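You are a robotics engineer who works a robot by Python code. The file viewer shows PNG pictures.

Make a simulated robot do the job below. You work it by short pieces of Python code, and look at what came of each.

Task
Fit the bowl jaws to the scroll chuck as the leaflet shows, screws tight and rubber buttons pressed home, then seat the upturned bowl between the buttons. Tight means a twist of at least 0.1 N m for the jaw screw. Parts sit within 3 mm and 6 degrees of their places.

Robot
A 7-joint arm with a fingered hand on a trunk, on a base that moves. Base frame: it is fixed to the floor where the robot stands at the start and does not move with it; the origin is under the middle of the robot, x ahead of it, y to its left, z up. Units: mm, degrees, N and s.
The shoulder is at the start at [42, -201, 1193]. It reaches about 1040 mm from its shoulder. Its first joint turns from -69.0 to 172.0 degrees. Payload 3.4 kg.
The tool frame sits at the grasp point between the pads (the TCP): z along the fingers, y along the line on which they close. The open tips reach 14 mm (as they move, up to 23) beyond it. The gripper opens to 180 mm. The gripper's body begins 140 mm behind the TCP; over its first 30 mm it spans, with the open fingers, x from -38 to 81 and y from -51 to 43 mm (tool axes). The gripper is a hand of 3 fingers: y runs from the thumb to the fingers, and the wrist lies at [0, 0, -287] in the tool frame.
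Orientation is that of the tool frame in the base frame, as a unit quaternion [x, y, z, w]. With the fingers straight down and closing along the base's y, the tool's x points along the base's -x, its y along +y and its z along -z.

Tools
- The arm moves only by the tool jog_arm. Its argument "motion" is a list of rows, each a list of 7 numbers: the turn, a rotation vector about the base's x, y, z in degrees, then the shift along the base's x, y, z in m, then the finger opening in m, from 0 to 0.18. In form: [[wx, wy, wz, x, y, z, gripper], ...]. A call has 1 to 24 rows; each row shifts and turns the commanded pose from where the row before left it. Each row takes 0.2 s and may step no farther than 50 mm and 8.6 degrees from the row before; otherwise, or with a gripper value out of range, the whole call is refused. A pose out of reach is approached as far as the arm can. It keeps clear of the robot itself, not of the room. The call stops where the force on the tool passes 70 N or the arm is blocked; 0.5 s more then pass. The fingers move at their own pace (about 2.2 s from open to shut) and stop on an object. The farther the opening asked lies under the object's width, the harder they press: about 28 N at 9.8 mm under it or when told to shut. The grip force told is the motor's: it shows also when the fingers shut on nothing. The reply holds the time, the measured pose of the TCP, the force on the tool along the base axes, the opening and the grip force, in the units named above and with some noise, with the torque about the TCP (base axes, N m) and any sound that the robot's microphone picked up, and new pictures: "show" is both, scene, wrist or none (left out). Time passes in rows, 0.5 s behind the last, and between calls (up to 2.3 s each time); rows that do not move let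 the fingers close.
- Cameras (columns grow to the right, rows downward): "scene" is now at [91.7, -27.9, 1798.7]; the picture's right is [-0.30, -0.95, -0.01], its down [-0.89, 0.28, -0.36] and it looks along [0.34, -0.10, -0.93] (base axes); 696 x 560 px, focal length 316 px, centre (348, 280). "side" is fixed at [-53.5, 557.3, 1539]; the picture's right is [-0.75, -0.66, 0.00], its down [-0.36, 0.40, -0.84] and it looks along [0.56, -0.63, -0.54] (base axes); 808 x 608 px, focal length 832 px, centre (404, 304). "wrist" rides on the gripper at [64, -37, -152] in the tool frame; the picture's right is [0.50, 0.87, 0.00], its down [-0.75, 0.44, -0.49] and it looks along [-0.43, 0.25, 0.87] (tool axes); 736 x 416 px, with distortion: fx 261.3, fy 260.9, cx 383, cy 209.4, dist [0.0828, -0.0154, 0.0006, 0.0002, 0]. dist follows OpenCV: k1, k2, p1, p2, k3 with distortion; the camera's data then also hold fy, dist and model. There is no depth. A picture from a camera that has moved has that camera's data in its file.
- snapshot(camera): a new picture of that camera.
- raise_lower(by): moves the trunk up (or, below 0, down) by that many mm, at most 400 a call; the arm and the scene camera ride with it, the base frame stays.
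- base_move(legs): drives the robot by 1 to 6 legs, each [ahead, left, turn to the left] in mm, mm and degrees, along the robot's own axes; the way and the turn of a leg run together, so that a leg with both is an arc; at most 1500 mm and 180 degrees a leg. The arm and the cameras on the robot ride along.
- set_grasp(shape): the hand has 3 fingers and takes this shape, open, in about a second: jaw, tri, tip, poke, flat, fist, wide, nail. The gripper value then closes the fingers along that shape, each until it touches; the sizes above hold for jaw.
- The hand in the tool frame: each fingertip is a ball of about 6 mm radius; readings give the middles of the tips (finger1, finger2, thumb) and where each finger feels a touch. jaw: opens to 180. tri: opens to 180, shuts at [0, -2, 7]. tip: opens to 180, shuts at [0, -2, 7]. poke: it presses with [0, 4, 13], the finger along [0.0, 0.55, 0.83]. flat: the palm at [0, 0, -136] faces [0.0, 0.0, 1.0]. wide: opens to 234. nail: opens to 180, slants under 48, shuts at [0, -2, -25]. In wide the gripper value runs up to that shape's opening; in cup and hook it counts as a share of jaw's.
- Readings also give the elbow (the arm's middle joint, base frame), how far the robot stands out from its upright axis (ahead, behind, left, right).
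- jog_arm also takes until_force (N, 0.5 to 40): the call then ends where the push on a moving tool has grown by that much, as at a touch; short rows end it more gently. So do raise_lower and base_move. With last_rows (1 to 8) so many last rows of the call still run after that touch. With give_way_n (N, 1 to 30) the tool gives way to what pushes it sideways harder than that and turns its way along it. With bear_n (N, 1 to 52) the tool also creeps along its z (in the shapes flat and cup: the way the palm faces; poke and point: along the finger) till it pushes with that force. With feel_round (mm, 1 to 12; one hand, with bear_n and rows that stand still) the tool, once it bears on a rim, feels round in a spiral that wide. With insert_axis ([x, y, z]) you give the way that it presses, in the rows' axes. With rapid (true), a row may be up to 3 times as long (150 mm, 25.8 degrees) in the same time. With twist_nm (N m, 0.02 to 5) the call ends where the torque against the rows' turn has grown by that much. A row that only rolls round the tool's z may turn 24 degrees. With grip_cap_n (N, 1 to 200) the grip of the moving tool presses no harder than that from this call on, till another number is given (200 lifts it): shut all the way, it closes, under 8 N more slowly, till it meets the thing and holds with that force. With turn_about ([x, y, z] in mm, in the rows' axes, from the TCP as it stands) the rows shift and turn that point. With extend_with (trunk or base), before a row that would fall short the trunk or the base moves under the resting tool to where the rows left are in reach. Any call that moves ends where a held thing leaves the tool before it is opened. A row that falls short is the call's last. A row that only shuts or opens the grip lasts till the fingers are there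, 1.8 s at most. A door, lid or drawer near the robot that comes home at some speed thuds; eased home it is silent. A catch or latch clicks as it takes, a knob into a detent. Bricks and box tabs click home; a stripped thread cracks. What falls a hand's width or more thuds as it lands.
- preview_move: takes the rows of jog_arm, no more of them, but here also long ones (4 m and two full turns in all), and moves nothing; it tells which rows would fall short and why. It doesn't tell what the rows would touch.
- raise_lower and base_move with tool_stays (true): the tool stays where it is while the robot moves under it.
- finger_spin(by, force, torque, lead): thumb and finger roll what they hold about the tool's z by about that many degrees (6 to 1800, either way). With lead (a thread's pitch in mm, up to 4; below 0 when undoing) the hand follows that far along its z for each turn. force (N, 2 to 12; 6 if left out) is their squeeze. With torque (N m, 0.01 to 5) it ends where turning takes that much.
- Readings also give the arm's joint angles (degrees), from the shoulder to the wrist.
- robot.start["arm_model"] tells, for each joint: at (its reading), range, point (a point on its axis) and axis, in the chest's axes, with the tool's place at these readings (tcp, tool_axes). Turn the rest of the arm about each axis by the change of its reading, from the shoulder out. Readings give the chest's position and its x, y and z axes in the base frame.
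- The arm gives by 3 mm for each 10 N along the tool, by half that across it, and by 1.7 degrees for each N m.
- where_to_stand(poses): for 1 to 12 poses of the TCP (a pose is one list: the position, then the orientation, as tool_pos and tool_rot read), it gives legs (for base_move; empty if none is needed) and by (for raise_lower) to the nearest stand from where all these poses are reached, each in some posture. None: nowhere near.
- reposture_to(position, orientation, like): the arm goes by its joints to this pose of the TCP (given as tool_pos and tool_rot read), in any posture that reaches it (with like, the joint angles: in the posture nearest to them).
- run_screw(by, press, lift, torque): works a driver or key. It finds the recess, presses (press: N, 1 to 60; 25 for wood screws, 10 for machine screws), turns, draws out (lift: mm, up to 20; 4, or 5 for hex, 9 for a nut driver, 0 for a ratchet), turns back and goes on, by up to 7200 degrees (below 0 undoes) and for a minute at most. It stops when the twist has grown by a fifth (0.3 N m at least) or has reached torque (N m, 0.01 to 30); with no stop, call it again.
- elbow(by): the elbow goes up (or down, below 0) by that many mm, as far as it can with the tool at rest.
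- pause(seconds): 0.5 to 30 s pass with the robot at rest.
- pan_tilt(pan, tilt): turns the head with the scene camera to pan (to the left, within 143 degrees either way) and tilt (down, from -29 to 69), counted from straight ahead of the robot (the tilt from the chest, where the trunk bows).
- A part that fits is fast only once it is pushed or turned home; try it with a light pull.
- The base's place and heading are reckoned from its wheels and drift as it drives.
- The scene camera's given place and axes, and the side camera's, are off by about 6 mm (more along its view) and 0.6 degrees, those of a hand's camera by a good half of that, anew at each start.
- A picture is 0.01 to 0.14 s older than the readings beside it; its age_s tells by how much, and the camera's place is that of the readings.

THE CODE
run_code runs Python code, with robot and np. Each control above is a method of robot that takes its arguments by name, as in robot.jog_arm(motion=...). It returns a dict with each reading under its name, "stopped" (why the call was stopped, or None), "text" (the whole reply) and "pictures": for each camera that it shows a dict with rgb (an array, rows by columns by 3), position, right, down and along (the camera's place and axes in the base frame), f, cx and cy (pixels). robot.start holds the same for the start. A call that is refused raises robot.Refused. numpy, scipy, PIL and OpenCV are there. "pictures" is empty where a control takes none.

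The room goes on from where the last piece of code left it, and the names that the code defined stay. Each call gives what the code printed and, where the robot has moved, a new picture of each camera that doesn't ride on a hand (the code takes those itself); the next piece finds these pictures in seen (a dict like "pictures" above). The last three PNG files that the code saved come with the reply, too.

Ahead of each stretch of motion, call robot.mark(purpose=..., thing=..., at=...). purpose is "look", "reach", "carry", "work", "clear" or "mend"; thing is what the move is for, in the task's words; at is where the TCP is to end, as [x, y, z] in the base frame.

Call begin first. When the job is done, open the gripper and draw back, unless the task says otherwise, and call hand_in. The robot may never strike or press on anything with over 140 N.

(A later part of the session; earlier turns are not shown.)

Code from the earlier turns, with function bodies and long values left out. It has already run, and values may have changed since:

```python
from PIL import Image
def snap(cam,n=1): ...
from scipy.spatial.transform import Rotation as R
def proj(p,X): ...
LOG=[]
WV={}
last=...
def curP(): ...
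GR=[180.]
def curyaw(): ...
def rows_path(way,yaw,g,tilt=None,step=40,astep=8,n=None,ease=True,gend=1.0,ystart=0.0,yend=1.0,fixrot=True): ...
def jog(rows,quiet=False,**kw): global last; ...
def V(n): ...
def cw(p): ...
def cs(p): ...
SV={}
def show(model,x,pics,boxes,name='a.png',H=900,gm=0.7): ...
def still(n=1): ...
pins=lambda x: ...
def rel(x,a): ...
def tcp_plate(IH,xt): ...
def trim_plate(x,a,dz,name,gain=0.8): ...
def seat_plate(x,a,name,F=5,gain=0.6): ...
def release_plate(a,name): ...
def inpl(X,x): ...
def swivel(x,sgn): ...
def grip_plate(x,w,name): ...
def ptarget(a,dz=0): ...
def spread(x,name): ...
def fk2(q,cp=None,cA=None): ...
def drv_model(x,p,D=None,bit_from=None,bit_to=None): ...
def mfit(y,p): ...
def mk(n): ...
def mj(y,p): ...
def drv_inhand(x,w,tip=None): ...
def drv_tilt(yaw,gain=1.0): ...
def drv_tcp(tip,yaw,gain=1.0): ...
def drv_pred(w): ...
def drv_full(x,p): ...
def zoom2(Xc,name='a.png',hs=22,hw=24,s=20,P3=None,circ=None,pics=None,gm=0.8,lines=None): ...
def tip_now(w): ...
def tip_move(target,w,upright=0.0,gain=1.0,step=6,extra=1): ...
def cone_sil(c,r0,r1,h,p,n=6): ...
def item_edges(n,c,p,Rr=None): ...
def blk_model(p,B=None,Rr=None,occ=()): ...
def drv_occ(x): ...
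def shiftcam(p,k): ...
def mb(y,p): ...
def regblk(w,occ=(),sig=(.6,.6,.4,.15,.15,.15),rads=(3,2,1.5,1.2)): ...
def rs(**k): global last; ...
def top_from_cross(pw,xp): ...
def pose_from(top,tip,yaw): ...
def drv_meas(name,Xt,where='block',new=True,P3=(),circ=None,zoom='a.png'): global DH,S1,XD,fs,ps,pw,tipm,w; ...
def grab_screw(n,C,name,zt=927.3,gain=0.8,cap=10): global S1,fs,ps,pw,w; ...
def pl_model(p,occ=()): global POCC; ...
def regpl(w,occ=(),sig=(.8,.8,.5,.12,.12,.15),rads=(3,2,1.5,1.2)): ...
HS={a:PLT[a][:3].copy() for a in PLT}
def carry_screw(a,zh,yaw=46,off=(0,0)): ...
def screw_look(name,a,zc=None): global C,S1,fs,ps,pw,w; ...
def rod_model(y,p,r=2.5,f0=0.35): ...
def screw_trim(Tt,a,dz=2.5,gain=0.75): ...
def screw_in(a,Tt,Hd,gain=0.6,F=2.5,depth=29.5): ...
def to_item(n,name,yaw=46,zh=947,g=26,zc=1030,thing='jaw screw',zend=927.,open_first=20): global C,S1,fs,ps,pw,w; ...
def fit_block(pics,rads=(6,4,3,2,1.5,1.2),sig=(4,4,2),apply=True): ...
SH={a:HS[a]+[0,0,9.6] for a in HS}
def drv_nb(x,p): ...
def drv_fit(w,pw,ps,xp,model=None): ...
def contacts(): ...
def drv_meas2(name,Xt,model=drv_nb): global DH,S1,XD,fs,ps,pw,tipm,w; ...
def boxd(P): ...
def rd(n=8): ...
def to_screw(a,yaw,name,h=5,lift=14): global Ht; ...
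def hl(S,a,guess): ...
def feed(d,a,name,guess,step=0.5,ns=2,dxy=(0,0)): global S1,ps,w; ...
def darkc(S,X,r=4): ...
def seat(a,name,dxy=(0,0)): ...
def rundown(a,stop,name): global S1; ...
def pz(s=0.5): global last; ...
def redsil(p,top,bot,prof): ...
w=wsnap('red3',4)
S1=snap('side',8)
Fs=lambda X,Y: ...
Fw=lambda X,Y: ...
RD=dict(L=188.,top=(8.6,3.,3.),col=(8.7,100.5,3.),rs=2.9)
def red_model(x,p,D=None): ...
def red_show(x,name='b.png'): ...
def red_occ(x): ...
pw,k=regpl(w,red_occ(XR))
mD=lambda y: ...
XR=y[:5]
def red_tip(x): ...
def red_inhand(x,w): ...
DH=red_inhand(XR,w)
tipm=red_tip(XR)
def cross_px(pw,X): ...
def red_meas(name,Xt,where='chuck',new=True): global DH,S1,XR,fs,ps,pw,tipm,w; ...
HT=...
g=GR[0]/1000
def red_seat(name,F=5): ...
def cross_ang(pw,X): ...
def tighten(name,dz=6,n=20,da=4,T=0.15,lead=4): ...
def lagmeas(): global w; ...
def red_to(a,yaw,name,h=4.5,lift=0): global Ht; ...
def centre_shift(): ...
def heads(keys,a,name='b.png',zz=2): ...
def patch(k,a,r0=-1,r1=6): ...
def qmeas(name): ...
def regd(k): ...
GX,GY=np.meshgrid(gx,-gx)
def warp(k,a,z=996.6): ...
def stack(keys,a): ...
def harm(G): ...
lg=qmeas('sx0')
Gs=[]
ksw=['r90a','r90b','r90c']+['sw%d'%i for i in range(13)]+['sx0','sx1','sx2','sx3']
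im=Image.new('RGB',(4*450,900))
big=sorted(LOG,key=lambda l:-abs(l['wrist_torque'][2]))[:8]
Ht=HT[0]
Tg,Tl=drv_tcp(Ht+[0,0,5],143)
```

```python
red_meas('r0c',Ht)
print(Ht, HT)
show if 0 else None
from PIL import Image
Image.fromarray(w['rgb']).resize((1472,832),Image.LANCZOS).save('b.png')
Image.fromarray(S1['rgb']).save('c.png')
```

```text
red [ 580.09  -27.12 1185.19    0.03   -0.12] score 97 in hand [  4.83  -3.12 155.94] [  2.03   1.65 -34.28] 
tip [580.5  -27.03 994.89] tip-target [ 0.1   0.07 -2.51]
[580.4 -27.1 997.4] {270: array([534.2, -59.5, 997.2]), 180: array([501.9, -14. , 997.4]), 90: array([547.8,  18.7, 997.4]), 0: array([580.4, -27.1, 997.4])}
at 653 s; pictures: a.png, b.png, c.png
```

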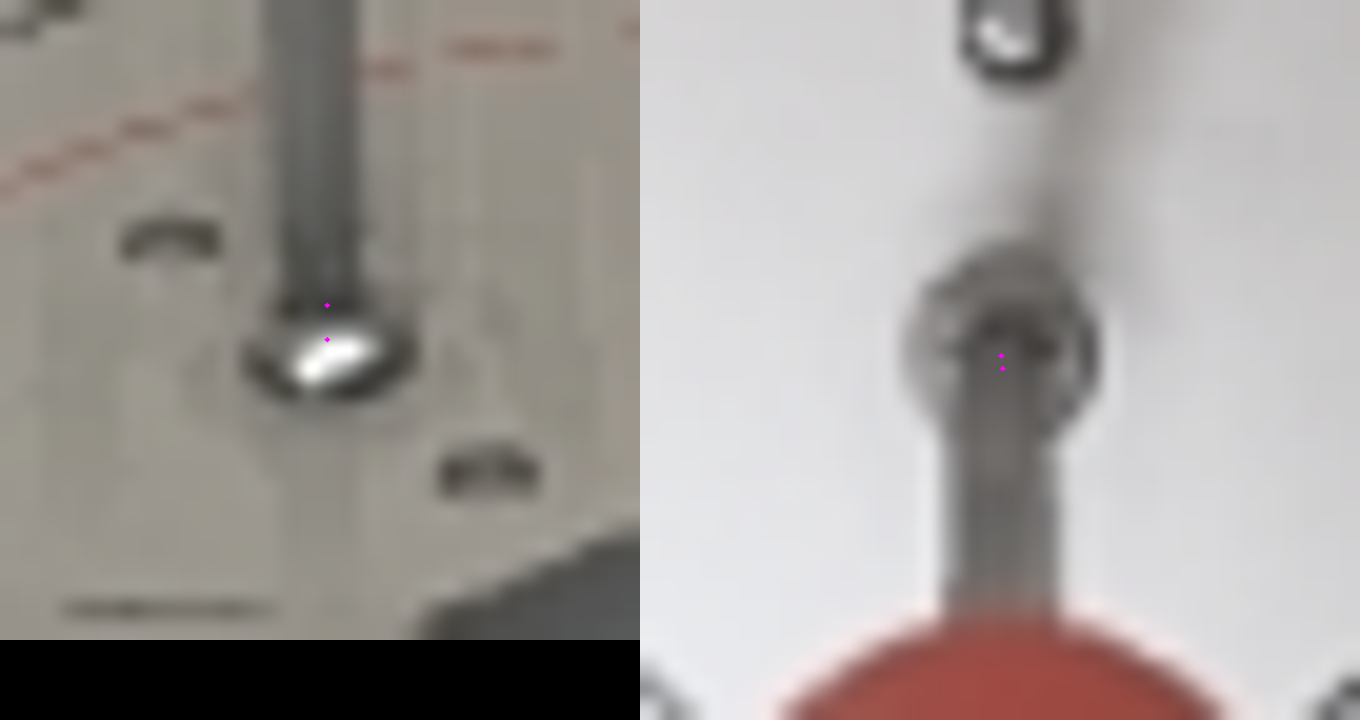

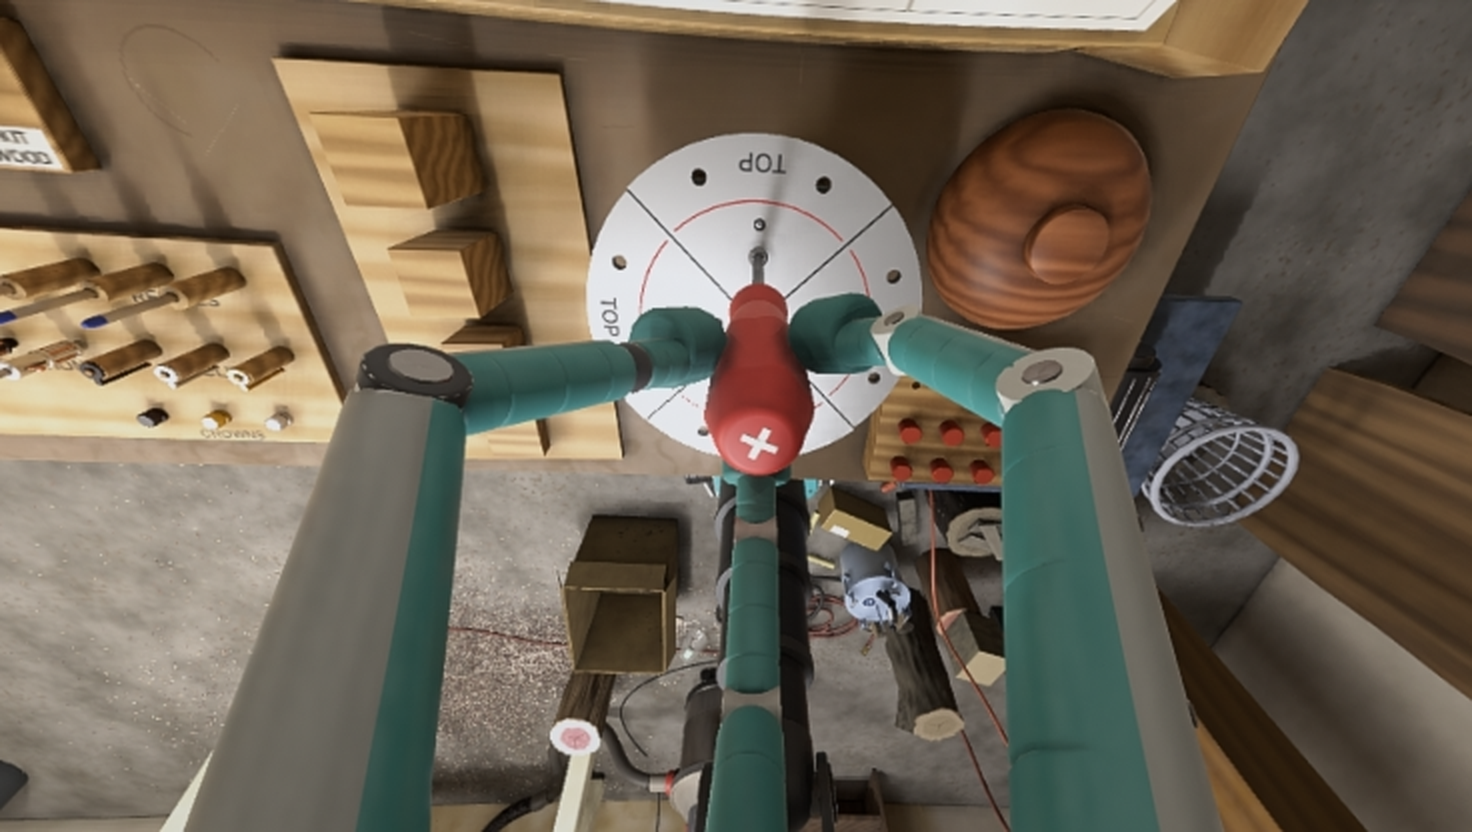

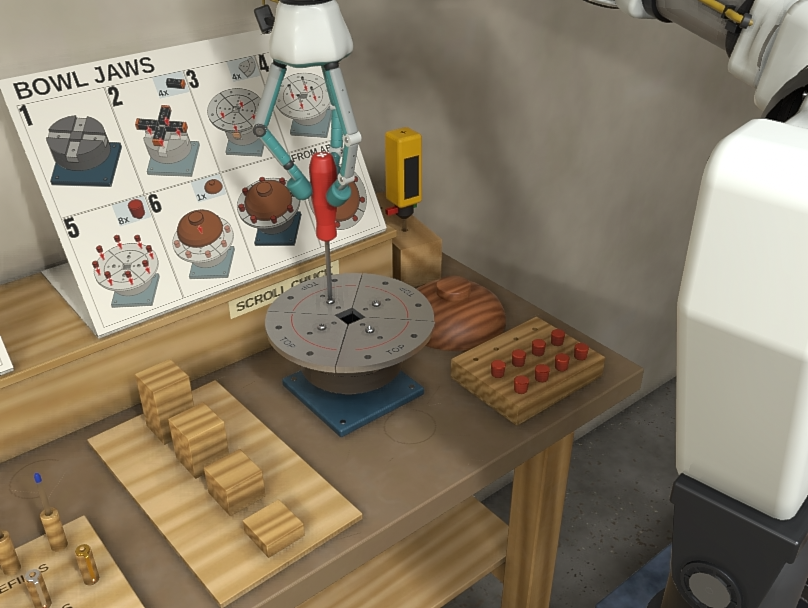

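```python
print(len(LOG), LOG[-1].keys())
def yaw_of(q):
    Rm=R.from_quat(q); 
    return np.degrees(np.arctan2(Rm.apply([0,1,0])[1],Rm.apply([0,1,0])[0]))-90
for i,l in enumerate(LOG):
    t=l['text']
    lines=[x for x in t.split('\n') if any(k in x.lower() for k in('sound','heard','click','crack','thud','whir','hum','turned','freely'))]
    if lines: print(i,l['clock'],lines)
print(SH)
```

```text
261 dict_keys(['stopped', 'text', 'clock', 'tool_pos', 'tool_rot', 'contact_force', 'wrist_torque', 'opening', 'finger_force', 'shape', 'fingertips', 'touch', 'joint angles', 'elbow', "joints allow a turn about the tool's z of", 'trunk travel left (down, up)', 'robot x, y, heading', 'stands out', 'chest position', 'chest axes', 'head pan, tilt', 'stopped in row 12'])
78 241.9 ['turned: 0.0']
134 396.5 ['turned: 0.0', 'stopped: it turns freely and follows no thread']
221 599.0 ['turned: 0.0']
{0: array([ 579.68,  -26.91, 1002.5 ]), 180: array([ 501.28,  -14.18, 1003.47]), 270: array([ 534.49,  -59.98, 1002.34]), 90: array([ 547.37,   18.43, 1002.6 ])}
at 653 s; pictures: none, as the robot has not moved
```

```python
for i,l in enumerate(LOG):
    if l['clock']>395:
        print(i,l['clock'],np.round(l['tool_pos'],1),round(yaw_of(l['tool_rot']),1),l['contact_force'],l['wrist_torque'],l['opening'],l['finger_force'],(l['stopped'] or '')[:38])
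```

```text
.4 [-0.3, -0.3, -0.6] [-0.03, -0.02, -0.03] 25.3 12.1 
174 536.6 [ 532.6  -60.2 1172.9] -240.4 [0.5, 0.6, 0.3] [0.0, 0.03, -0.02] 26.2 12.4 
175 537.5 [ 533.7  -58.8 1160. ] -240.4 [0.3, 0.4, -1.1] [0.0, -0.01, 0.01] 26.4 11.4 
176 540.4 [ 531.3  -58.9 1152. ] -240.4 [0.2, -0.2, 0.9] [-0.02, -0.01, -0.02] 26.9 12.0 stopped in row 12: the force on the to
177 545.7 [ 535.1  -56.4 1151.4] 31.9 [-0.4, 0.0, 10.1] [0.01, -0.01, -0.01] 27.5 11.7 
178 546.6 [ 534.7  -56.8 1151.7] 23.8 [0.3, 0.3, 11.5] [-0.01, -0.03, 0.01] 26.7 12.1 
179 547.4 [ 535.3  -56.8 1151.5] 16.0 [-0.6, -0.9, 10.3] [-0.07, -0.02, -0.02] 26.6 12.3 
180 548.3 [ 535.3  -56.6 1151.7] 8.3 [-0.3, -0.1, 10.3] [-0.04, 0.01, 0.05] 26.6 11.7 
181 549.1 [ 537.2  -58.4 1152.4] -0.1 [0.8, -1.1, 11.4] [-0.06, 0.05, 0.0] 27.3 11.6 
182 549.9 [ 536.9  -58.1 1152. ] -8.3 [-0.1, -0.9, 10.7] [-0.01, 0.04, 0.0] 27.3 11.7 
183 550.6 [ 536.6  -58.  1152. ] -15.7 [-0.7, 0.7, 10.7] [-0.07, 0.02, -0.01] 27.4 12.4 
184 553.3 [ 537.8  -59.4 1162.9] -238.2 [0.4, -0.1, -1.8] [0.0, -0.06, 0.01] 27.1 11.8 
185 555.3 [ 499.3  -13.1 1159.1] -195.2 [0.6, 0.4, -0.4] [0.02, 0.0, 0.01] 26.3 11.8 
186 556.1 [ 497.7  -14.6 1159.8] -195.1 [-0.6, -0.7, -0.6] [0.01, -0.02, -0.05] 26.3 11.7 
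187 559.2 [ 498.6  -15.9 1153. ] -195.1 [0.7, 0.2, 1.4] [0.02, 0.01, 0.02] 26.7 11.6 stopped in row 12: the force on the to
188 564.3 [ 501.    -8.1 1151.7] 67.3 [-0.3, -0.8, 11.7] [-0.06, -0.03, 0.04] 27.8 11.5 
189 568.7 [ 502.   -12.9 1152. ] -16.6 [0.4, 0.1, 12.4] [-0.07, -0.02, 0.0] 27.6 12.1 
190 572.1 [ 502.5  -12.7 1162.1] -196.3 [1.1, 0.2, -1.6] [0.02, -0.03, -0.03] 26.2 12.1 
191 572.9 [ 500.6  -13.4 1159.7] -196.4 [0.2, 0.1, -0.2] [-0.01, -0.01, -0.04] 26.2 11.8 
192 576.0 [ 500.6  -14.  1152.4] -196.3 [-0.9, 0.0, 1.2] [0.0, -0.03, -0.02] 26.2 12.1 stopped in row 12: the force on the to
193 577.1 [ 499.9  -13.7 1151.4] -200.5 [-0.5, -0.1, 14.4] [0.0, 0.0, 0.02] 27.1 13.7 
194 578.0 [ 499.8  -10.5 1150.5] -210.5 [-0.1, -0.5, 15.8] [-0.06, -0.01, -0.01] 27.0 13.1 
195 579.1 [ 501.1  -13.  1150.4] -220.5 [-1.2, -0.8, 12.8] [-0.03, -0.04, 0.01] 27.0 13.1 
196 579.9 [ 500.9  -13.2 1150.2] -230.3 [-0.3, 0.2, 14.1] [-0.02, 0.02, -0.01] 27.1 13.8 
197 580.9 [ 500.9  -13.8 1150.8] -240.2 [0.1, 0.5, 12.6] [0.01, 0.02, 0.01] 27.1 13.2 
198 581.8 [ 499.3  -11.6 1151. ] -250.5 [-0.6, 0.1, 12.4] [-0.02, -0.02, 0.03] 27.0 13.5 
199 582.6 [ 499.6  -13.5 1150.9] -260.6 [0.0, -0.6, 12.9] [0.0, 0.0, -0.02] 27.0 14.0 
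200 583.4 [ 500.5  -13.7 1151.6] 89.7 [0.2, 0.2, 12.0] [0.02, -0.04, 0.0] 27.0 13.6 
201 584.2 [ 500.9  -12.8 1151.4] 79.9 [-0.3, 0.1, 12.4] [-0.01, 0.01, 0.01] 27.0 13.3 
202 585.0 [ 500.   -13.6 1150.9] 69.6 [0.0, 0.7, 14.7] [0.01, 0.01, -0.02] 27.0 13.8 
203 585.9 [ 501.   -12.6 1150.1] 59.3 [0.5, -0.4, 14.2] [-0.01, 0.0, 0.02] 27.0 13.9 
204 586.9 [ 500.4  -13.1 1151.2] 49.5 [-0.2, -0.3, 14.7] [-0.05, -0.05, 0.0] 27.0 13.7 
205 587.6 [ 501.   -13.3 1151.5] 47.2 [0.9, 0.0, 14.0] [0.0, -0.04, -0.01] 26.9 13.4 
206 588.3 [ 500.6  -13.1 1151.3] 44.7 [1.0, -0.4, 12.9] [0.0, -0.03, -0.01] 26.9 13.1 
207 589.0 [ 502.   -12.8 1151.2] 42.2 [0.8, -0.1, 12.3] [-0.05, -0.07, 0.0] 26.9 13.6 
208 589.6 [ 500.   -11.1 1152.5] 39.7 [0.1, -0.8, 12.1] [-0.05, 0.0, 0.04] 26.9 13.4 
209 590.3 [ 500.6  -13.8 1150.7] 37.1 [0.3, 0.7, 14.1] [-0.05, -0.01, 0.02] 27.4 13.4 
210 590.8 [ 500.9  -14.6 1150.8] 34.6 [-0.3, -0.7, 13.5] [-0.04, -0.02, 0.01] 27.3 13.2 
211 591.3 [ 499.9  -12.  1150.5] 32.3 [0.4, -0.4, 12.6] [-0.07, -0.01, 0.02] 27.3 13.5 
212 591.9 [ 499.4  -12.5 1150.5] 29.8 [0.4, -0.7, 12.8] [-0.05, 0.01, 0.01] 27.3 13.6 
213 592.4 [ 500.3  -14.  1150.9] 27.2 [0.2, -1.7, 13.6] [-0.03, -0.02, 0.02] 27.6 13.3 
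214 593.1 [ 501.   -11.9 1151.2] 24.6 [-0.3, -1.1, 12.4] [-0.02, -0.02, -0.01] 27.6 13.6 
215 593.6 [ 499.   -14.2 1150.9] 22.2 [-0.1, -0.3, 13.2] [-0.01, -0.03, 0.03] 27.6 13.5 
216 594.3 [ 499.1  -13.7 1150.9] 19.7 [-0.6, -0.6, 11.4] [-0.06, 0.01, 0.03] 27.8 12.9 
217 594.8 [ 500.5  -11.5 1151.1] 17.4 [0.3, -0.3, 12.2] [-0.05, -0.03, -0.01] 28.3 13.7 
218 595.3 [ 500.5  -12.  1151.1] 14.8 [0.6, -0.3, 12.2] [-0.06, -0.01, 0.0] 28.4 13.9 
219 598.2 [ 501.2  -13.  1163.4] -195.5 [1.0, 1.5, 0.1] [-0.01, -0.01, 0.02] 26.9 13.9 
220 599.0 [ 499.8  -13.4 1159.5] -195.5 [0.2, 0.2, -1.6] [0.01, 0.0, 0.0] 26.9 13.5 
221 599.0 [ 499.8  -13.4 1159.5] -195.5 [-0.4, -0.1, -0.1] [-0.04, 0.0, -0.01] 26.9 13.5 fingers can't tell where a hand driver
222 602.2 [ 500.8  -11.6 1152.8] -195.5 [-1.0, -0.4, 1.0] [-0.02, 0.04, -0.03] 27.2 13.2 stopped in row 12: the force on the to
223 603.1 [ 500.3  -12.1 1150.6] -195.5 [-0.6, 0.4, 15.0] [0.03, -0.01, -0.03] 27.5 13.8 
224 605.5 [ 499.8  -11.7 1149.8] -12.1 [0.9, 0.4, 14.9] [-0.05, -0.06, 0.03] 27.8 13.5 
225 610.0 [ 499.6  -11.5 1149.9] -255.2 [0.0, 1.1, 10.5] [0.02, 0.01, -0.02] 27.9 13.6 
226 611.0 [ 499.7  -12.  1147.5] -255.1 [0.1, 0.0, 25.9] [0.02, 0.03, -0.08] 28.5 16.9 
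227 613.5 [ 503.7  -11.9 1150. ] 70.9 [-0.3, 0.1, 6.4] [0.0, 0.06, -0.03] 28.4 16.7 stopped in row 8: the torque grew by t
228 614.8 [ 502.6  -10.6 1148.3] 70.8 [-0.1, -0.1, 20.1] [-0.01, 0.06, -0.01] 28.6 17.2 
229 615.7 [ 502.   -11.4 1149.2] 60.9 [0.4, -0.2, 20.8] [-0.01, 0.05, 0.02] 28.6 16.5 
230 616.5 [ 502.3  -11.  1149.1] 51.2 [-0.3, -0.3, 20.5] [0.01, 0.03, -0.01] 28.6 17.3 
231 617.3 [ 502.6  -11.8 1149.1] 41.0 [-0.6, -0.2, 22.4] [0.01, 0.03, 0.01] 28.6 16.8 
232 618.1 [ 502.6  -11.9 1149.2] 31.0 [0.3, 0.5, 21.4] [-0.01, 0.02, 0.0] 28.5 17.4 
233 618.9 [ 502.6  -11.6 1148.2] 20.7 [-0.4, 0.7, 20.1] [-0.02, 0.01, 0.01] 28.9 17.0 
234 619.7 [ 502.2  -11.7 1148. ] 11.0 [-0.2, 0.9, 22.8] [-0.01, 0.0, -0.01] 28.9 16.6 
235 620.5 [ 502.4  -10.8 1150.1] 0.9 [-0.9, 0.1, 20.0] [0.03, 0.01, -0.04] 28.9 17.4 
236 621.3 [ 500.1  -11.4 1148.9] -8.7 [1.0, 0.6, 21.6] [-0.02, 0.03, 0.04] 28.9 17.3 
237 622.3 [ 502.1  -13.5 1156. ] -8.9 [0.5, -0.7, 0.0] [-0.01, 0.02, 0.01] 27.4 13.7 
238 626.6 [ 547.8   20.2 1156.9] -240.2 [-0.1, -0.3, -1.1] [-0.03, -0.02, -0.02] 27.1 13.0 
239 627.3 [ 545.2   21.  1157.2] -240.0 [0.9, -0.3, -0.2] [0.01, 0.03, -0.01] 27.0 13.4 
240 630.3 [ 547.3   19.4 1150.7] -240.0 [-0.5, -0.1, 0.5] [0.04, 0.0, 0.01] 26.9 13.3 stopped in row 12: the force on the to
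241 631.0 [ 546.5   21.7 1149.4] -240.1 [-0.1, 0.0, 14.6] [-0.04, 0.02, -0.03] 27.1 13.5 
242 632.0 [ 546.8   21.3 1149.6] -248.4 [-0.8, -0.3, 14.5] [-0.06, -0.02, -0.01] 27.2 13.7 
243 632.8 [ 545.6   22.7 1149.8] -256.2 [0.1, 0.2, 15.0] [0.02, -0.03, -0.01] 27.2 13.5 
244 633.8 [ 547.8   22.  1149.4] -264.2 [-0.1, 0.1, 13.5] [-0.07, -0.01, 0.0] 27.2 13.2 
245 634.7 [ 547.8   22.1 1149.4] 88.1 [1.0, -0.4, 14.0] [-0.03, -0.04, 0.0] 27.2 13.6 
246 635.7 [ 546.8   22.4 1150. ] 79.7 [-0.2, 0.1, 14.0] [-0.02, 0.01, 0.03] 27.2 13.7 
247 636.5 [ 547.7   22.4 1149. ] 72.2 [-0.2, 1.2, 14.5] [-0.02, 0.01, 0.01] 27.2 13.4 
248 637.4 [ 547.8   22.3 1149. ] 64.1 [-0.3, 0.6, 14.7] [-0.05, 0.03, 0.0] 27.3 13.5 
249 638.3 [ 547.8   21.9 1148.9] 55.8 [-0.5, 0.0, 14.9] [-0.09, -0.01, -0.02] 27.3 13.4 
250 639.2 [ 547.6   22.2 1148.8] 48.1 [0.2, 0.2, 15.1] [-0.03, -0.03, -0.02] 27.3 13.1 
251 640.1 [ 547.6   22.4 1148.9] 39.9 [-0.4, -0.1, 15.0] [-0.06, 0.0, 0.04] 27.3 13.5 
252 641.0 [ 547.8   23.2 1149.7] 31.7 [0.0, 0.3, 14.2] [-0.04, 0.01, -0.02] 27.3 13.7 
253 641.9 [ 548.1   23.3 1149.6] 23.9 [0.2, 0.4, 13.9] [-0.05, -0.01, 0.01] 27.3 13.5 
254 643.7 [ 547.3   23.  1149.5] -11.2 [0.5, 0.3, 14.5] [-0.03, 0.0, -0.01] 27.0 13.7 
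255 646.0 [ 560.7    7.  1163.5] 48.8 [-0.1, 0.4, -0.5] [-0.02, -0.03, 0.0] 27.5 13.7 
256 647.0 [ 560.9    7.  1164. ] 88.7 [0.0, 0.3, -0.6] [0.01, 0.01, 0.0] 27.5 13.4 
257 647.9 [ 561.4    7.9 1165.5] -231.3 [-0.4, -0.7, -0.6] [0.03, 0.01, -0.04] 27.5 13.2 
258 649.5 [ 577.2  -27.3 1156.2] -216.9 [-0.4, 0.5, -1.8] [-0.02, 0.01, -0.01] 27.5 13.6 
259 650.4 [ 579.9  -26.9 1157.3] -216.8 [0.3, -0.3, 0.1] [0.03, 0.02, 0.01] 27.5 13.4 
260 653.2 [ 578.5  -24.7 1150.8] -216.8 [0.2, -0.3, 0.8] [0.0, -0.01, -0.01] 27.5 13.7 stopped in row 12: the force on the to
at 653 s; pictures: none, as the robot has not moved
```

```python
for i,l in enumerate(LOG):
    if 128<=i<174:
        print(i,l['clock'],np.round(l['tool_pos'],1),round(yaw_of(l['tool_rot'])%360,1),l['contact_force'],l['wrist_torque'],l['opening'],l['finger_force'],(l['stopped'] or '')[:38])
print(LOG[134]['text']); print(LOG[221]['text'][-300:]); print(LOG[78]['text'][-300:])
```

```text
128 351.3 [ 689.  -301.2 1025.8] 344.8 [0.7, -0.5, 0.6] [-0.02, 0.02, -0.01] 59.2 0.0 
129 352.7 [ 689.7 -301.7 1024.6] 344.8 [-1.1, -1.8, 0.2] [0.03, 0.0, 0.01] 45.9 27.6 
130 357.6 [ 533.8  -57.2 1158.3] 9.8 [0.1, 0.8, -3.5] [0.01, 0.0, -0.03] 44.5 27.9 
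131 358.8 [ 534.3  -57.6 1147.2] 9.8 [-0.7, 0.1, -3.8] [-0.02, 0.02, -0.01] 43.6 27.8 
132 359.5 [ 534.2  -58.4 1145.5] 9.8 [-0.1, 0.1, -3.8] [-0.03, 0.01, 0.0] 43.6 27.6 
133 360.1 [ 532.2  -59.7 1145.9] 9.8 [-0.1, -0.7, -3.4] [0.01, -0.01, 0.01] 43.6 27.8 
134 396.5 [ 547.5  -59.  1125. ] 9.8 [1.2, 2.1, -4.4] [0.05, -0.29, -0.02] 30.7 28.5 it turns freely and follows no thread
135 398.1 [ 550.4  -59.4 1146.3] 9.9 [-0.1, -0.4, -4.0] [-0.01, -0.05, -0.02] 29.6 28.3 
136 402.1 [ 705.5 -314.5 1094.6] 0.1 [-0.7, 0.0, -3.9] [-0.05, -0.04, -0.01] 28.9 28.7 
137 406.7 [ 706.7 -314.4 1016.6] 0.1 [1.6, -1.5, -3.3] [-0.11, -0.1, 0.01] 29.2 27.8 stopped in row 20: the force on the to
138 407.6 [ 706.8 -314.4 1016.6] 0.2 [2.1, 0.3, -1.9] [-0.04, -0.19, 0.0] 28.5 27.8 
139 409.7 [ 702.9 -314.6 1020.3] 0.2 [-0.2, -2.6, 0.4] [0.04, -0.11, 0.03] 29.1 20.5 stopped in row 8: the held thing left 
140 411.7 [ 704.7 -330.  1020.2] 26.4 [1.0, 0.3, -0.5] [0.04, 0.0, 0.0] 69.4 0.0 
141 414.5 [ 689.  -286.2 1023.6] 334.4 [1.0, -0.3, -0.9] [-0.03, -0.01, -0.02] 62.1 0.0 
142 416.2 [ 688.6 -289.7 1024.9] 347.8 [-0.1, 0.4, 0.6] [0.0, -0.04, -0.01] 55.2 0.0 
143 418.2 [ 688.6 -289.7 1025.1] 347.8 [0.5, -0.2, -0.2] [0.01, -0.01, -0.03] 45.5 13.8 
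144 424.3 [ 538.6  -62.7 1152.6] 117.0 [-0.4, -0.3, -3.2] [-0.02, -0.01, 0.02] 45.4 14.3 
145 424.8 [ 534.7  -58.9 1147. ] 120.0 [0.5, -0.2, -3.6] [0.0, -0.02, 0.0] 45.4 14.1 
146 425.9 [ 535.   -57.7 1138.9] 120.0 [-0.2, -0.2, -3.5] [-0.01, 0.02, 0.02] 45.5 14.1 
147 428.8 [ 535.9  -57.7 1133.5] 120.0 [0.5, 0.0, -1.4] [-0.02, -0.08, -0.01] 45.3 13.9 stopped in row 12: the force on the to
148 432.4 [ 537.2  -57.9 1133.8] 78.2 [0.4, 0.1, 0.0] [-0.02, -0.03, 0.02] 44.6 13.9 
149 436.6 [ 534.7  -62.8 1130.9] 5.3 [0.5, -0.5, 0.4] [-0.03, -0.01, 0.0] 45.0 14.2 
150 438.6 [ 533.4  -61.9 1131.6] 344.1 [0.2, -0.6, 1.8] [-0.02, 0.03, 0.05] 45.1 14.1 
151 445.5 [ 501.2  -15.4 1145.3] 90.3 [-0.5, -0.1, -3.4] [-0.01, -0.02, 0.01] 44.5 13.8 
152 446.2 [ 501.7  -12.9 1144.5] 90.2 [0.7, 0.1, -2.8] [-0.05, -0.05, 0.01] 44.5 14.1 
153 449.1 [ 501.5  -12.5 1138.5] 90.3 [-0.5, -0.6, -1.4] [-0.02, -0.01, 0.0] 44.5 14.3 stopped in row 12: the force on the to
154 451.6 [ 503.7  -12.4 1136.1] 90.3 [-1.0, -0.5, 4.3] [-0.02, 0.04, 0.02] 44.8 14.1 
155 458.9 [ 502.1  -13.6 1133.6] 90.3 [-0.4, 0.4, 4.4] [0.03, 0.0, 0.0] 44.8 13.8 
156 467.1 [ 548.5   20.3 1142.9] 89.7 [0.4, -0.3, -2.9] [0.01, -0.01, 0.02] 44.6 13.9 
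157 470.1 [ 547.    20.3 1138.3] 89.8 [-0.3, -0.4, -1.3] [0.04, -0.01, -0.02] 44.6 14.8 stopped in row 11: the force on the to
158 474.9 [ 547.2   20.8 1134.9] 89.8 [-0.7, 0.4, 4.7] [-0.03, 0.0, 0.02] 44.6 14.0 
159 479.9 [ 548.4   20.  1132.9] 89.8 [-0.3, -0.3, 2.9] [-0.02, 0.02, 0.01] 46.0 13.9 
160 482.8 [ 581.4  -26.4 1142.6] 89.8 [-0.5, 0.0, -2.1] [0.03, 0.02, 0.04] 45.6 13.8 
161 485.9 [ 579.9  -25.4 1137.6] 89.8 [1.0, 0.0, -0.6] [-0.02, -0.02, -0.01] 45.6 14.6 stopped in row 12: the force on the to
162 490.7 [ 577.8  -25.  1135.2] 89.8 [-0.2, -0.7, 5.2] [-0.05, 0.06, -0.03] 45.8 14.1 
163 492.4 [ 579.4  -25.3 1134.1] 89.8 [0.2, -0.1, 2.7] [-0.02, 0.04, 0.01] 46.4 13.9 
164 497.5 [ 579.   -25.5 1131.9] 84.8 [-0.6, -0.2, 2.6] [0.0, 0.02, 0.01] 46.4 14.2 
165 503.2 [ 580.   -26.5 1131. ] 84.4 [-0.4, 0.6, 2.0] [0.01, 0.02, 0.07] 46.1 14.0 
166 510.3 [ 576.9  -26.2 1128.6] 81.2 [-1.7, 0.2, 12.2] [0.05, 0.25, -0.02] 45.7 13.9 
167 511.5 [ 579.   -26.6 1128.6] 81.4 [-1.3, 0.0, 1.6] [-0.01, 0.07, 0.01] 45.6 14.0 
168 515.7 [ 690.2 -291.2 1095.9] 343.7 [0.1, 0.1, -3.3] [-0.04, 0.0, 0.04] 44.8 14.3 
169 520.5 [ 689.4 -291.2 1021.3] 343.7 [0.3, -0.8, -1.8] [-0.04, -0.01, -0.01] 44.6 13.9 stopped in row 21: the force on the to
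170 523.8 [ 690.1 -291.2 1129.2] 343.7 [0.7, -0.1, 0.4] [-0.01, 0.0, -0.02] 69.3 0.1 
171 526.3 [ 767.  -320.3 1046.4] 327.4 [-7.2, 1.4, 2.9] [-0.14, -0.78, 0.02] 51.2 0.0 
172 528.7 [ 767.4 -320.  1045.9] 327.3 [-0.3, -0.4, 0.9] [-0.02, -0.01, 0.01] 25.0 8.9 
173 534.7 [ 570.7 -175.3 1190.6] 69.4 [-0.3, -0.3, -0.6] [-0.03, -0.02, -0.03] 25.3 12.1 
clock: 396.5
tool_pos: [547.5, -59.0, 1125.0]
tool_rot: [-0.085, 0.996, 0.013, 0.012]
contact_force: [1.2, 2.1, -4.4]
wrist_torque: [0.05, -0.29, -0.02]
opening: 30.7
finger_force: 28.5
shape: jaw
fingertips: [[17.4, -22.5, -3.2], [-1.0, 24.9, 2.5], [-0.1, -11.1, 0.8]]
touch: [[15.2, -18.4, -2.4], [0.9, 22.9, 2.3], [2.5, -9.6, 1.0]]
joint angles: [95.1, 38.2, -82.9, 96.2, -85.7, 97.5, 138.7]
elbow: [383.0, -380.9, 1352.8]
trunk travel left (down, up): [-430.0, 112.0]
robot x, y, heading: [39.4, 33.9, -0.1]
stands out: [609.0, 287.0, 267.0, 494.0]
chest position: [47.3, 30.2, 1324.5]
chest axes: [[0.9999, 0.0003, -0.0115], [-0.0003, 1.0, 0.0036], [0.0115, -0.0036, 0.9999]]
head pan, tilt: [-17.4, 68.8]
turned: 0.0
stopped: it turns freely and follows no thread
nds out: [571.0, 287.0, 267.0, 458.0]
chest position: [47.4, 29.8, 1326.9]
chest axes: [[1.0, 0.0003, -0.01], [-0.0003, 1.0, 0.0034], [0.01, -0.0034, 0.9999]]
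head pan, tilt: [-17.4, 68.8]
turned: 0.0
stopped: fingers can't tell where a hand driver's tip is: roll it with them, or take a power driver
[-432.0, 111.0]
robot x, y, heading: [39.4, 33.9, -0.1]
stands out: [508.0, 287.0, 267.0, 590.0]
chest position: [46.2, 27.8, 1326.6]
chest axes: [[0.9999, 0.0003, -0.0101], [-0.0003, 1.0, 0.0049], [0.0101, -0.0049, 0.9999]]
head pan, tilt: [-17.4, 68.8]
turned: 0.0
stopped: nothing hangs on the bit
at 653 s; pictures: none, as the robot has not moved
```

```python
from PIL import ImageDraw
def sheet(keys,a,name,cols=7,hw=8,s=14):
    ims=[]
    for k in keys:
        p=regd(k); uv=proj(p,HT[a]); u0,v0=int(round(uv[0]))-hw,int(round(uv[1]))-hw
        A=p['rgb'][v0:v0+2*hw,u0:u0+2*hw].astype(float).mean(2)
        A=np.clip((A-40)/(220-40),0,1)*255
        im=Image.fromarray(A.astype(np.uint8)).resize((2*hw*s,2*hw*s),Image.BICUBIC).convert('RGB')
        ImageDraw.Draw(im).text((3,3),k,fill=(255,0,0)); ims.append(im)
    W_=ims[0].width; rows=(len(ims)+cols-1)//cols
    S=Image.new('RGB',(W_*cols,W_*rows))
    for i,im in enumerate(ims): S.paste(im,((i%cols)*W_,(i//cols)*W_))
    S.save(name)
sheet(['st%d'%i for i in range(12)]+['su%d'%i for i in range(0,14,2)],180,'a.png')
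sheet(['r90a','r90b','r90c']+['sw%d'%i for i in range(13)]+['sx%d'%i for i in range(4)],90,'b.png')
```

```text
at 653 s; pictures: a.png, b.png
```

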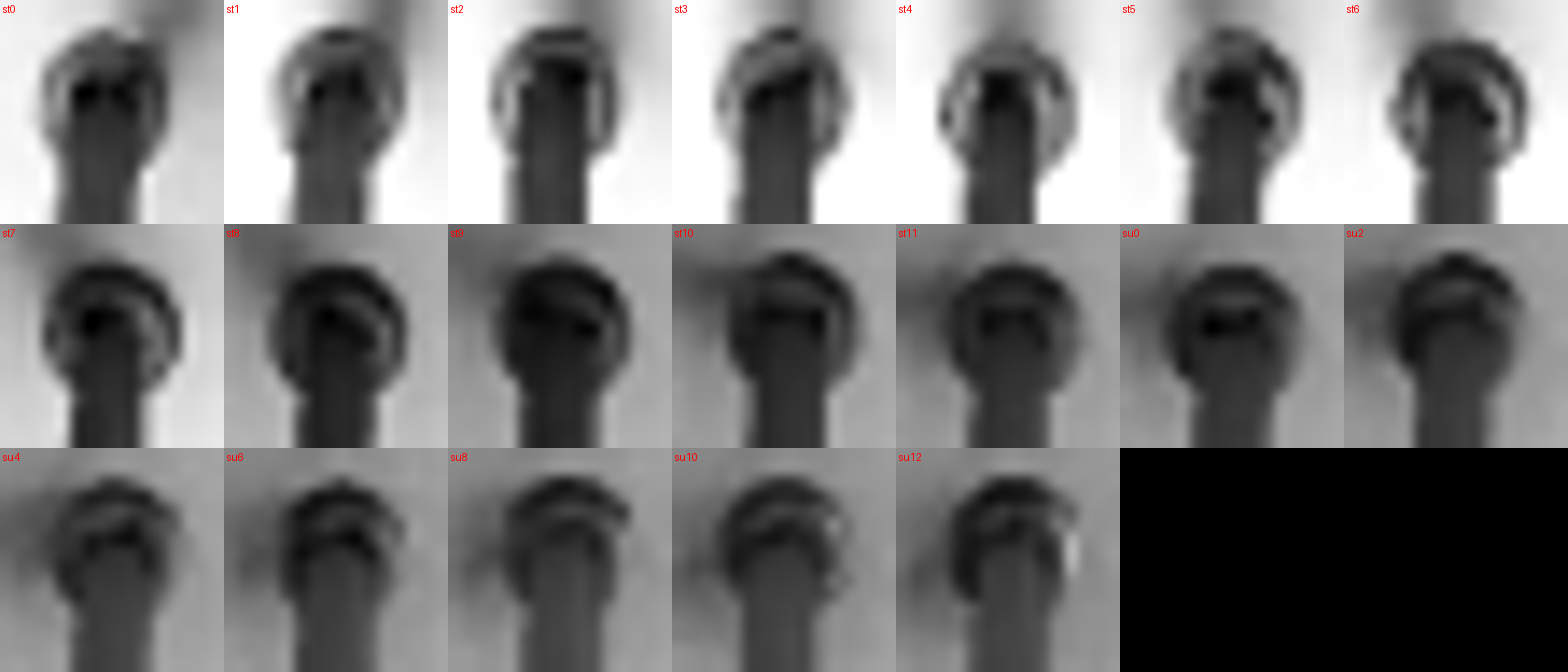

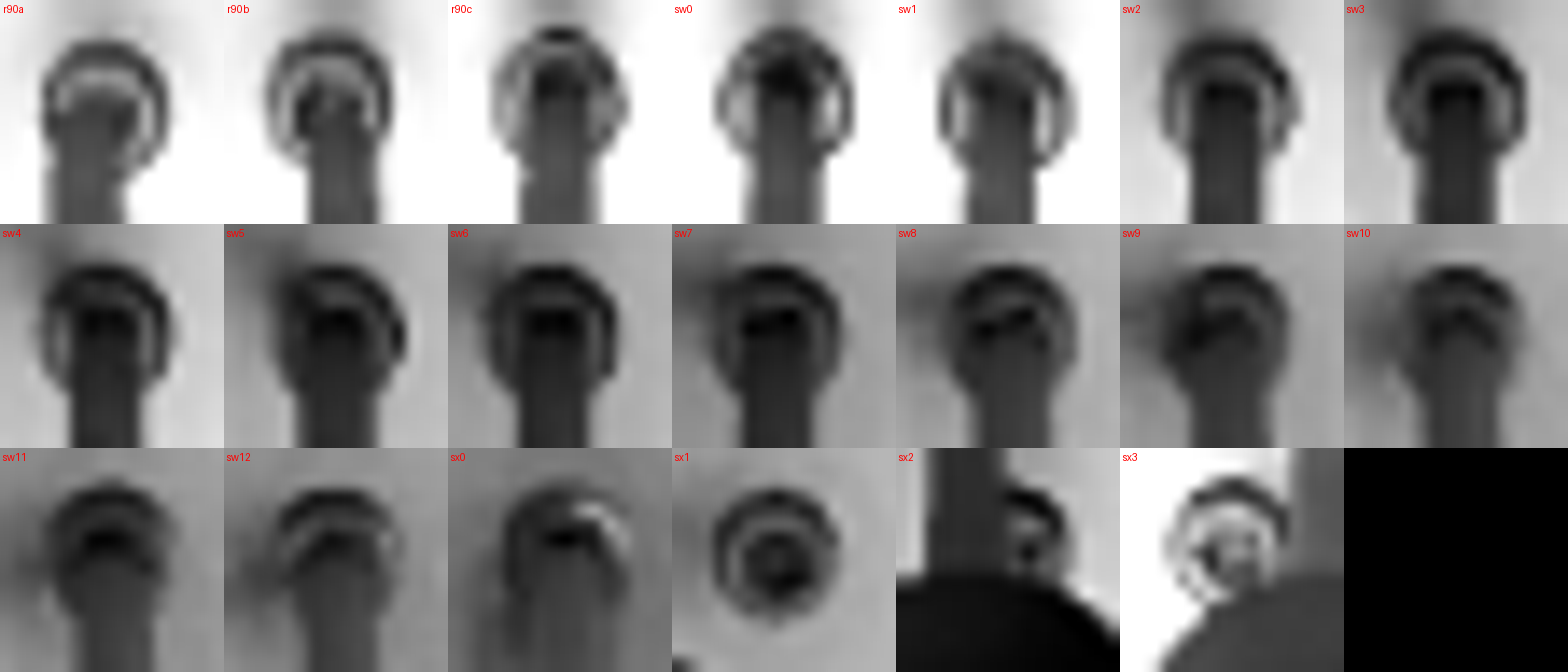

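```python
print(RD)
S1=snap('side',16); ps=cs(S1)
uv=proj(ps,XR[:3]); 
a=S1['rgb'][int(uv[1])-12:int(uv[1])+165,int(uv[0])-45:int(uv[0])+45]
im1=Image.fromarray(a.astype(np.uint8)).resize((90*6,177*6),Image.LANCZOS)
sc=snap('scene',12); pc=cs(sc) if 0 else sc
uv=proj(pc,XR[:3]-[0,0,60]); b=sc['rgb'][int(uv[1])-50:int(uv[1])+50,int(uv[0])-50:int(uv[0])+50]
im2=Image.fromarray(b.astype(np.uint8)).resize((1000,1000),Image.LANCZOS)
S=Image.new('RGB',(1540,1062)); S.paste(im1,(0,0)); S.paste(im2,(540,0)); S.save('a.png')
b=w['rgb'][115:250,330:430]; Image.fromarray(b.astype(np.uint8)).resize((800,1080),Image.LANCZOS).save('b.png')
```

```text
{'L': 190.3, 'top': (np.float64(8.796343572424115), 3.0, 3.0), 'col': (np.float64(9.16429981702226), np.float64(98.35806030701615), 3.0), 'rs': np.float64(2.887307234416525)}
at 653 s; pictures: a.png, b.png
```

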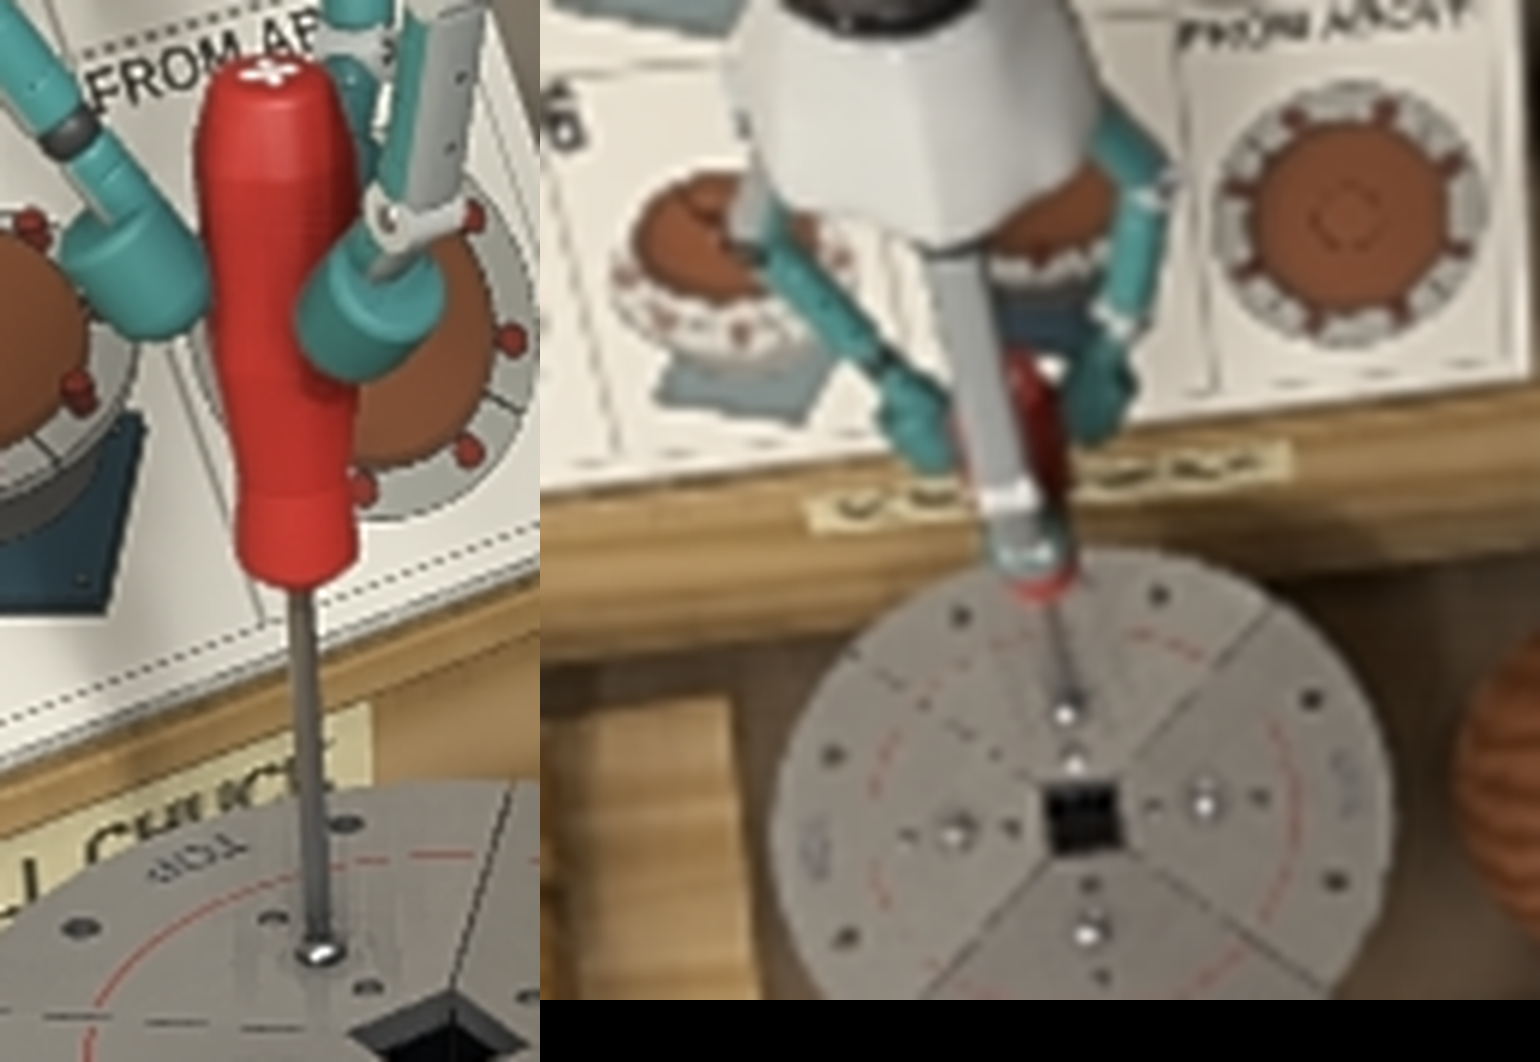

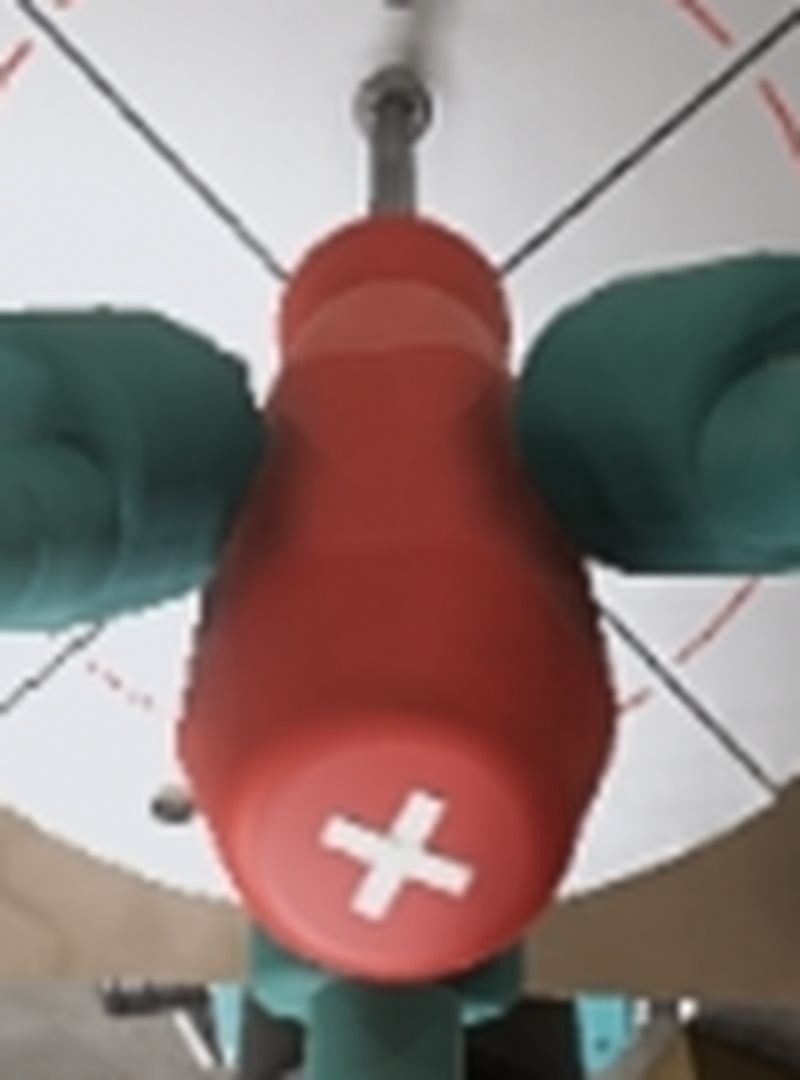

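```python
print(len(WV),list(WV.keys())[:-75]); print(list(SV.keys())[:80])
import os,glob
print([f for f in os.listdir('.')][:80])
```

```text
224 ['w1', 'w2', 'w3', 'w4', 'w5', 'w6', 'n1', 'n2', 'n3', 'n4', 'n5', 'r0', 'r1', 'r2', 'r3', 'r4', 'f0', 'f1', 'f2', 'f3', 'f4', 'f5', 'f6', 'f7', 'l0', 'l1', 'l2', 'l3', 'l4', 'l5', 'l6', 'a0', 'a1', 'a2', 'a3', 'a4', 'a5', 'a6', 'a7', 'a8', 'b0', 'b1', 'b2', 'b3', 'b4', 'b5', 'c0', 'c1', 'c2', 'c3', 'c4a', 'c4', 'c5', 'c6', 'c7', 'c8', 'd0', 'd1', 'd2', 'd3', 'd4a', 'd4', 'pD1', 'pD2', 'pD3', 'pD4', 'e0', 'e1', 'e2', 'e3', 'e4', 'e5', 'e6', 'e6b', 'e7', 'e8', 'e9', 'e10', 'e11', 'e12', 'e13', 'e14', 'e15', 'g0', 'g1', 'g2', 'g3', 'g4', 'g5', 'g6', 'g8', 'g9', 'g10', 'g11', 'g12', 'g13', 'g14', 'g15', 'g16', 'g17', 'g18', 'g19', 'g20', 'g21', 'g22', 'g23', 'g24', 'g25', 'h0', 'h1', 'h2', 'h3', 'h4', 'h5', 'h6', 'h7', 'h8', 'h9', 'h10', 'h11', 'h12', 're1', 're2', 're3', 't270a', 't270b', 't270c', 't270d', 't270e', 't270f', 's180a', 's180b', 's180c', 's180d', 's180e', 's90a', 's90b', 's0a', 's0b', 's0c', 's0d', 'ret1', 'ret2', 'red1', 'red2', 'red3', 'r270a', 'r270b', 'r270c']
['n1', 'n2', 'n3', 'n4', 'n5', 'r2', 'r3', 'r4', 'f2', 'f3', 'f4', 'f5', 'f6', 'f7', 'l2', 'l3', 'l4', 'l5', 'l6', 'a5', 'a6', 'a7', 'a8', 'b2', 'b3', 'b4', 'b5', 'c5', 'c6', 'c7', 'c8', 'pD1', 'pD2', 'pD3', 'pD4', 'e0', 'e1', 'e2', 'e3', 'e4', 'e5', 'e6', 'e7', 'e8', 'e9', 'e10', 'e11', 'e12', 'e13', 'e14', 'e15', 'g0', 'g1', 'g2', 'g3', 'g4', 'g5', 'g6', 'g8', 'g9', 'g10', 'g11', 'g12', 'g13', 'g14', 'g15', 'g16', 'g17', 'g18', 'g19', 'g20', 'g21', 'g22', 'g23', 'g24', 'g25', 'h0', 'h1', 'h2', 'h3']
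['now.json', '.link', '.new', 'a.png', '.mark', 'c.png', '.shown', 'printed.txt', 'pics', 'b.png']
at 653 s; pictures: none, as the robot has not moved
```

```python
def crop_at(k,X,hw=9,s=12):
    p=cw(WV[k]); uv=proj(p,np.array(X,float)); u0,v0=int(round(uv[0]))-hw,int(round(uv[1]))-hw
    d=np.linalg.norm(np.array(p['position'])-X)
    if u0<0 or v0<0 or u0+2*hw>736 or v0+2*hw>416: return None,d
    im=Image.fromarray(p['rgb'][v0:v0+2*hw,u0:u0+2*hw].astype(np.uint8)).resize((2*hw*s,2*hw*s),Image.BICUBIC)
    ImageDraw.Draw(im).text((3,3),k+' %d'%d,fill=(255,0,0)); return im,d
c=[]
for k in [x for x in WV if x[0] in 'gh']:
    for a in SH:
        im,d=crop_at(k,SH[a],hw=11,s=9)
        if im is not None and d<215: c.append((d,k,a,im))
c.sort(key=lambda t:t[0]); print(len(c))
W_=198; cols=8; n=min(len(c),48); S=Image.new('RGB',(W_*cols,W_*((n+cols-1)//cols)))
for i,t in enumerate(c[:n]): S.paste(t[3],((i%cols)*W_,(i//cols)*W_))
S.save('a.png')
```

```text
45
at 653 s; pictures: a.png
```

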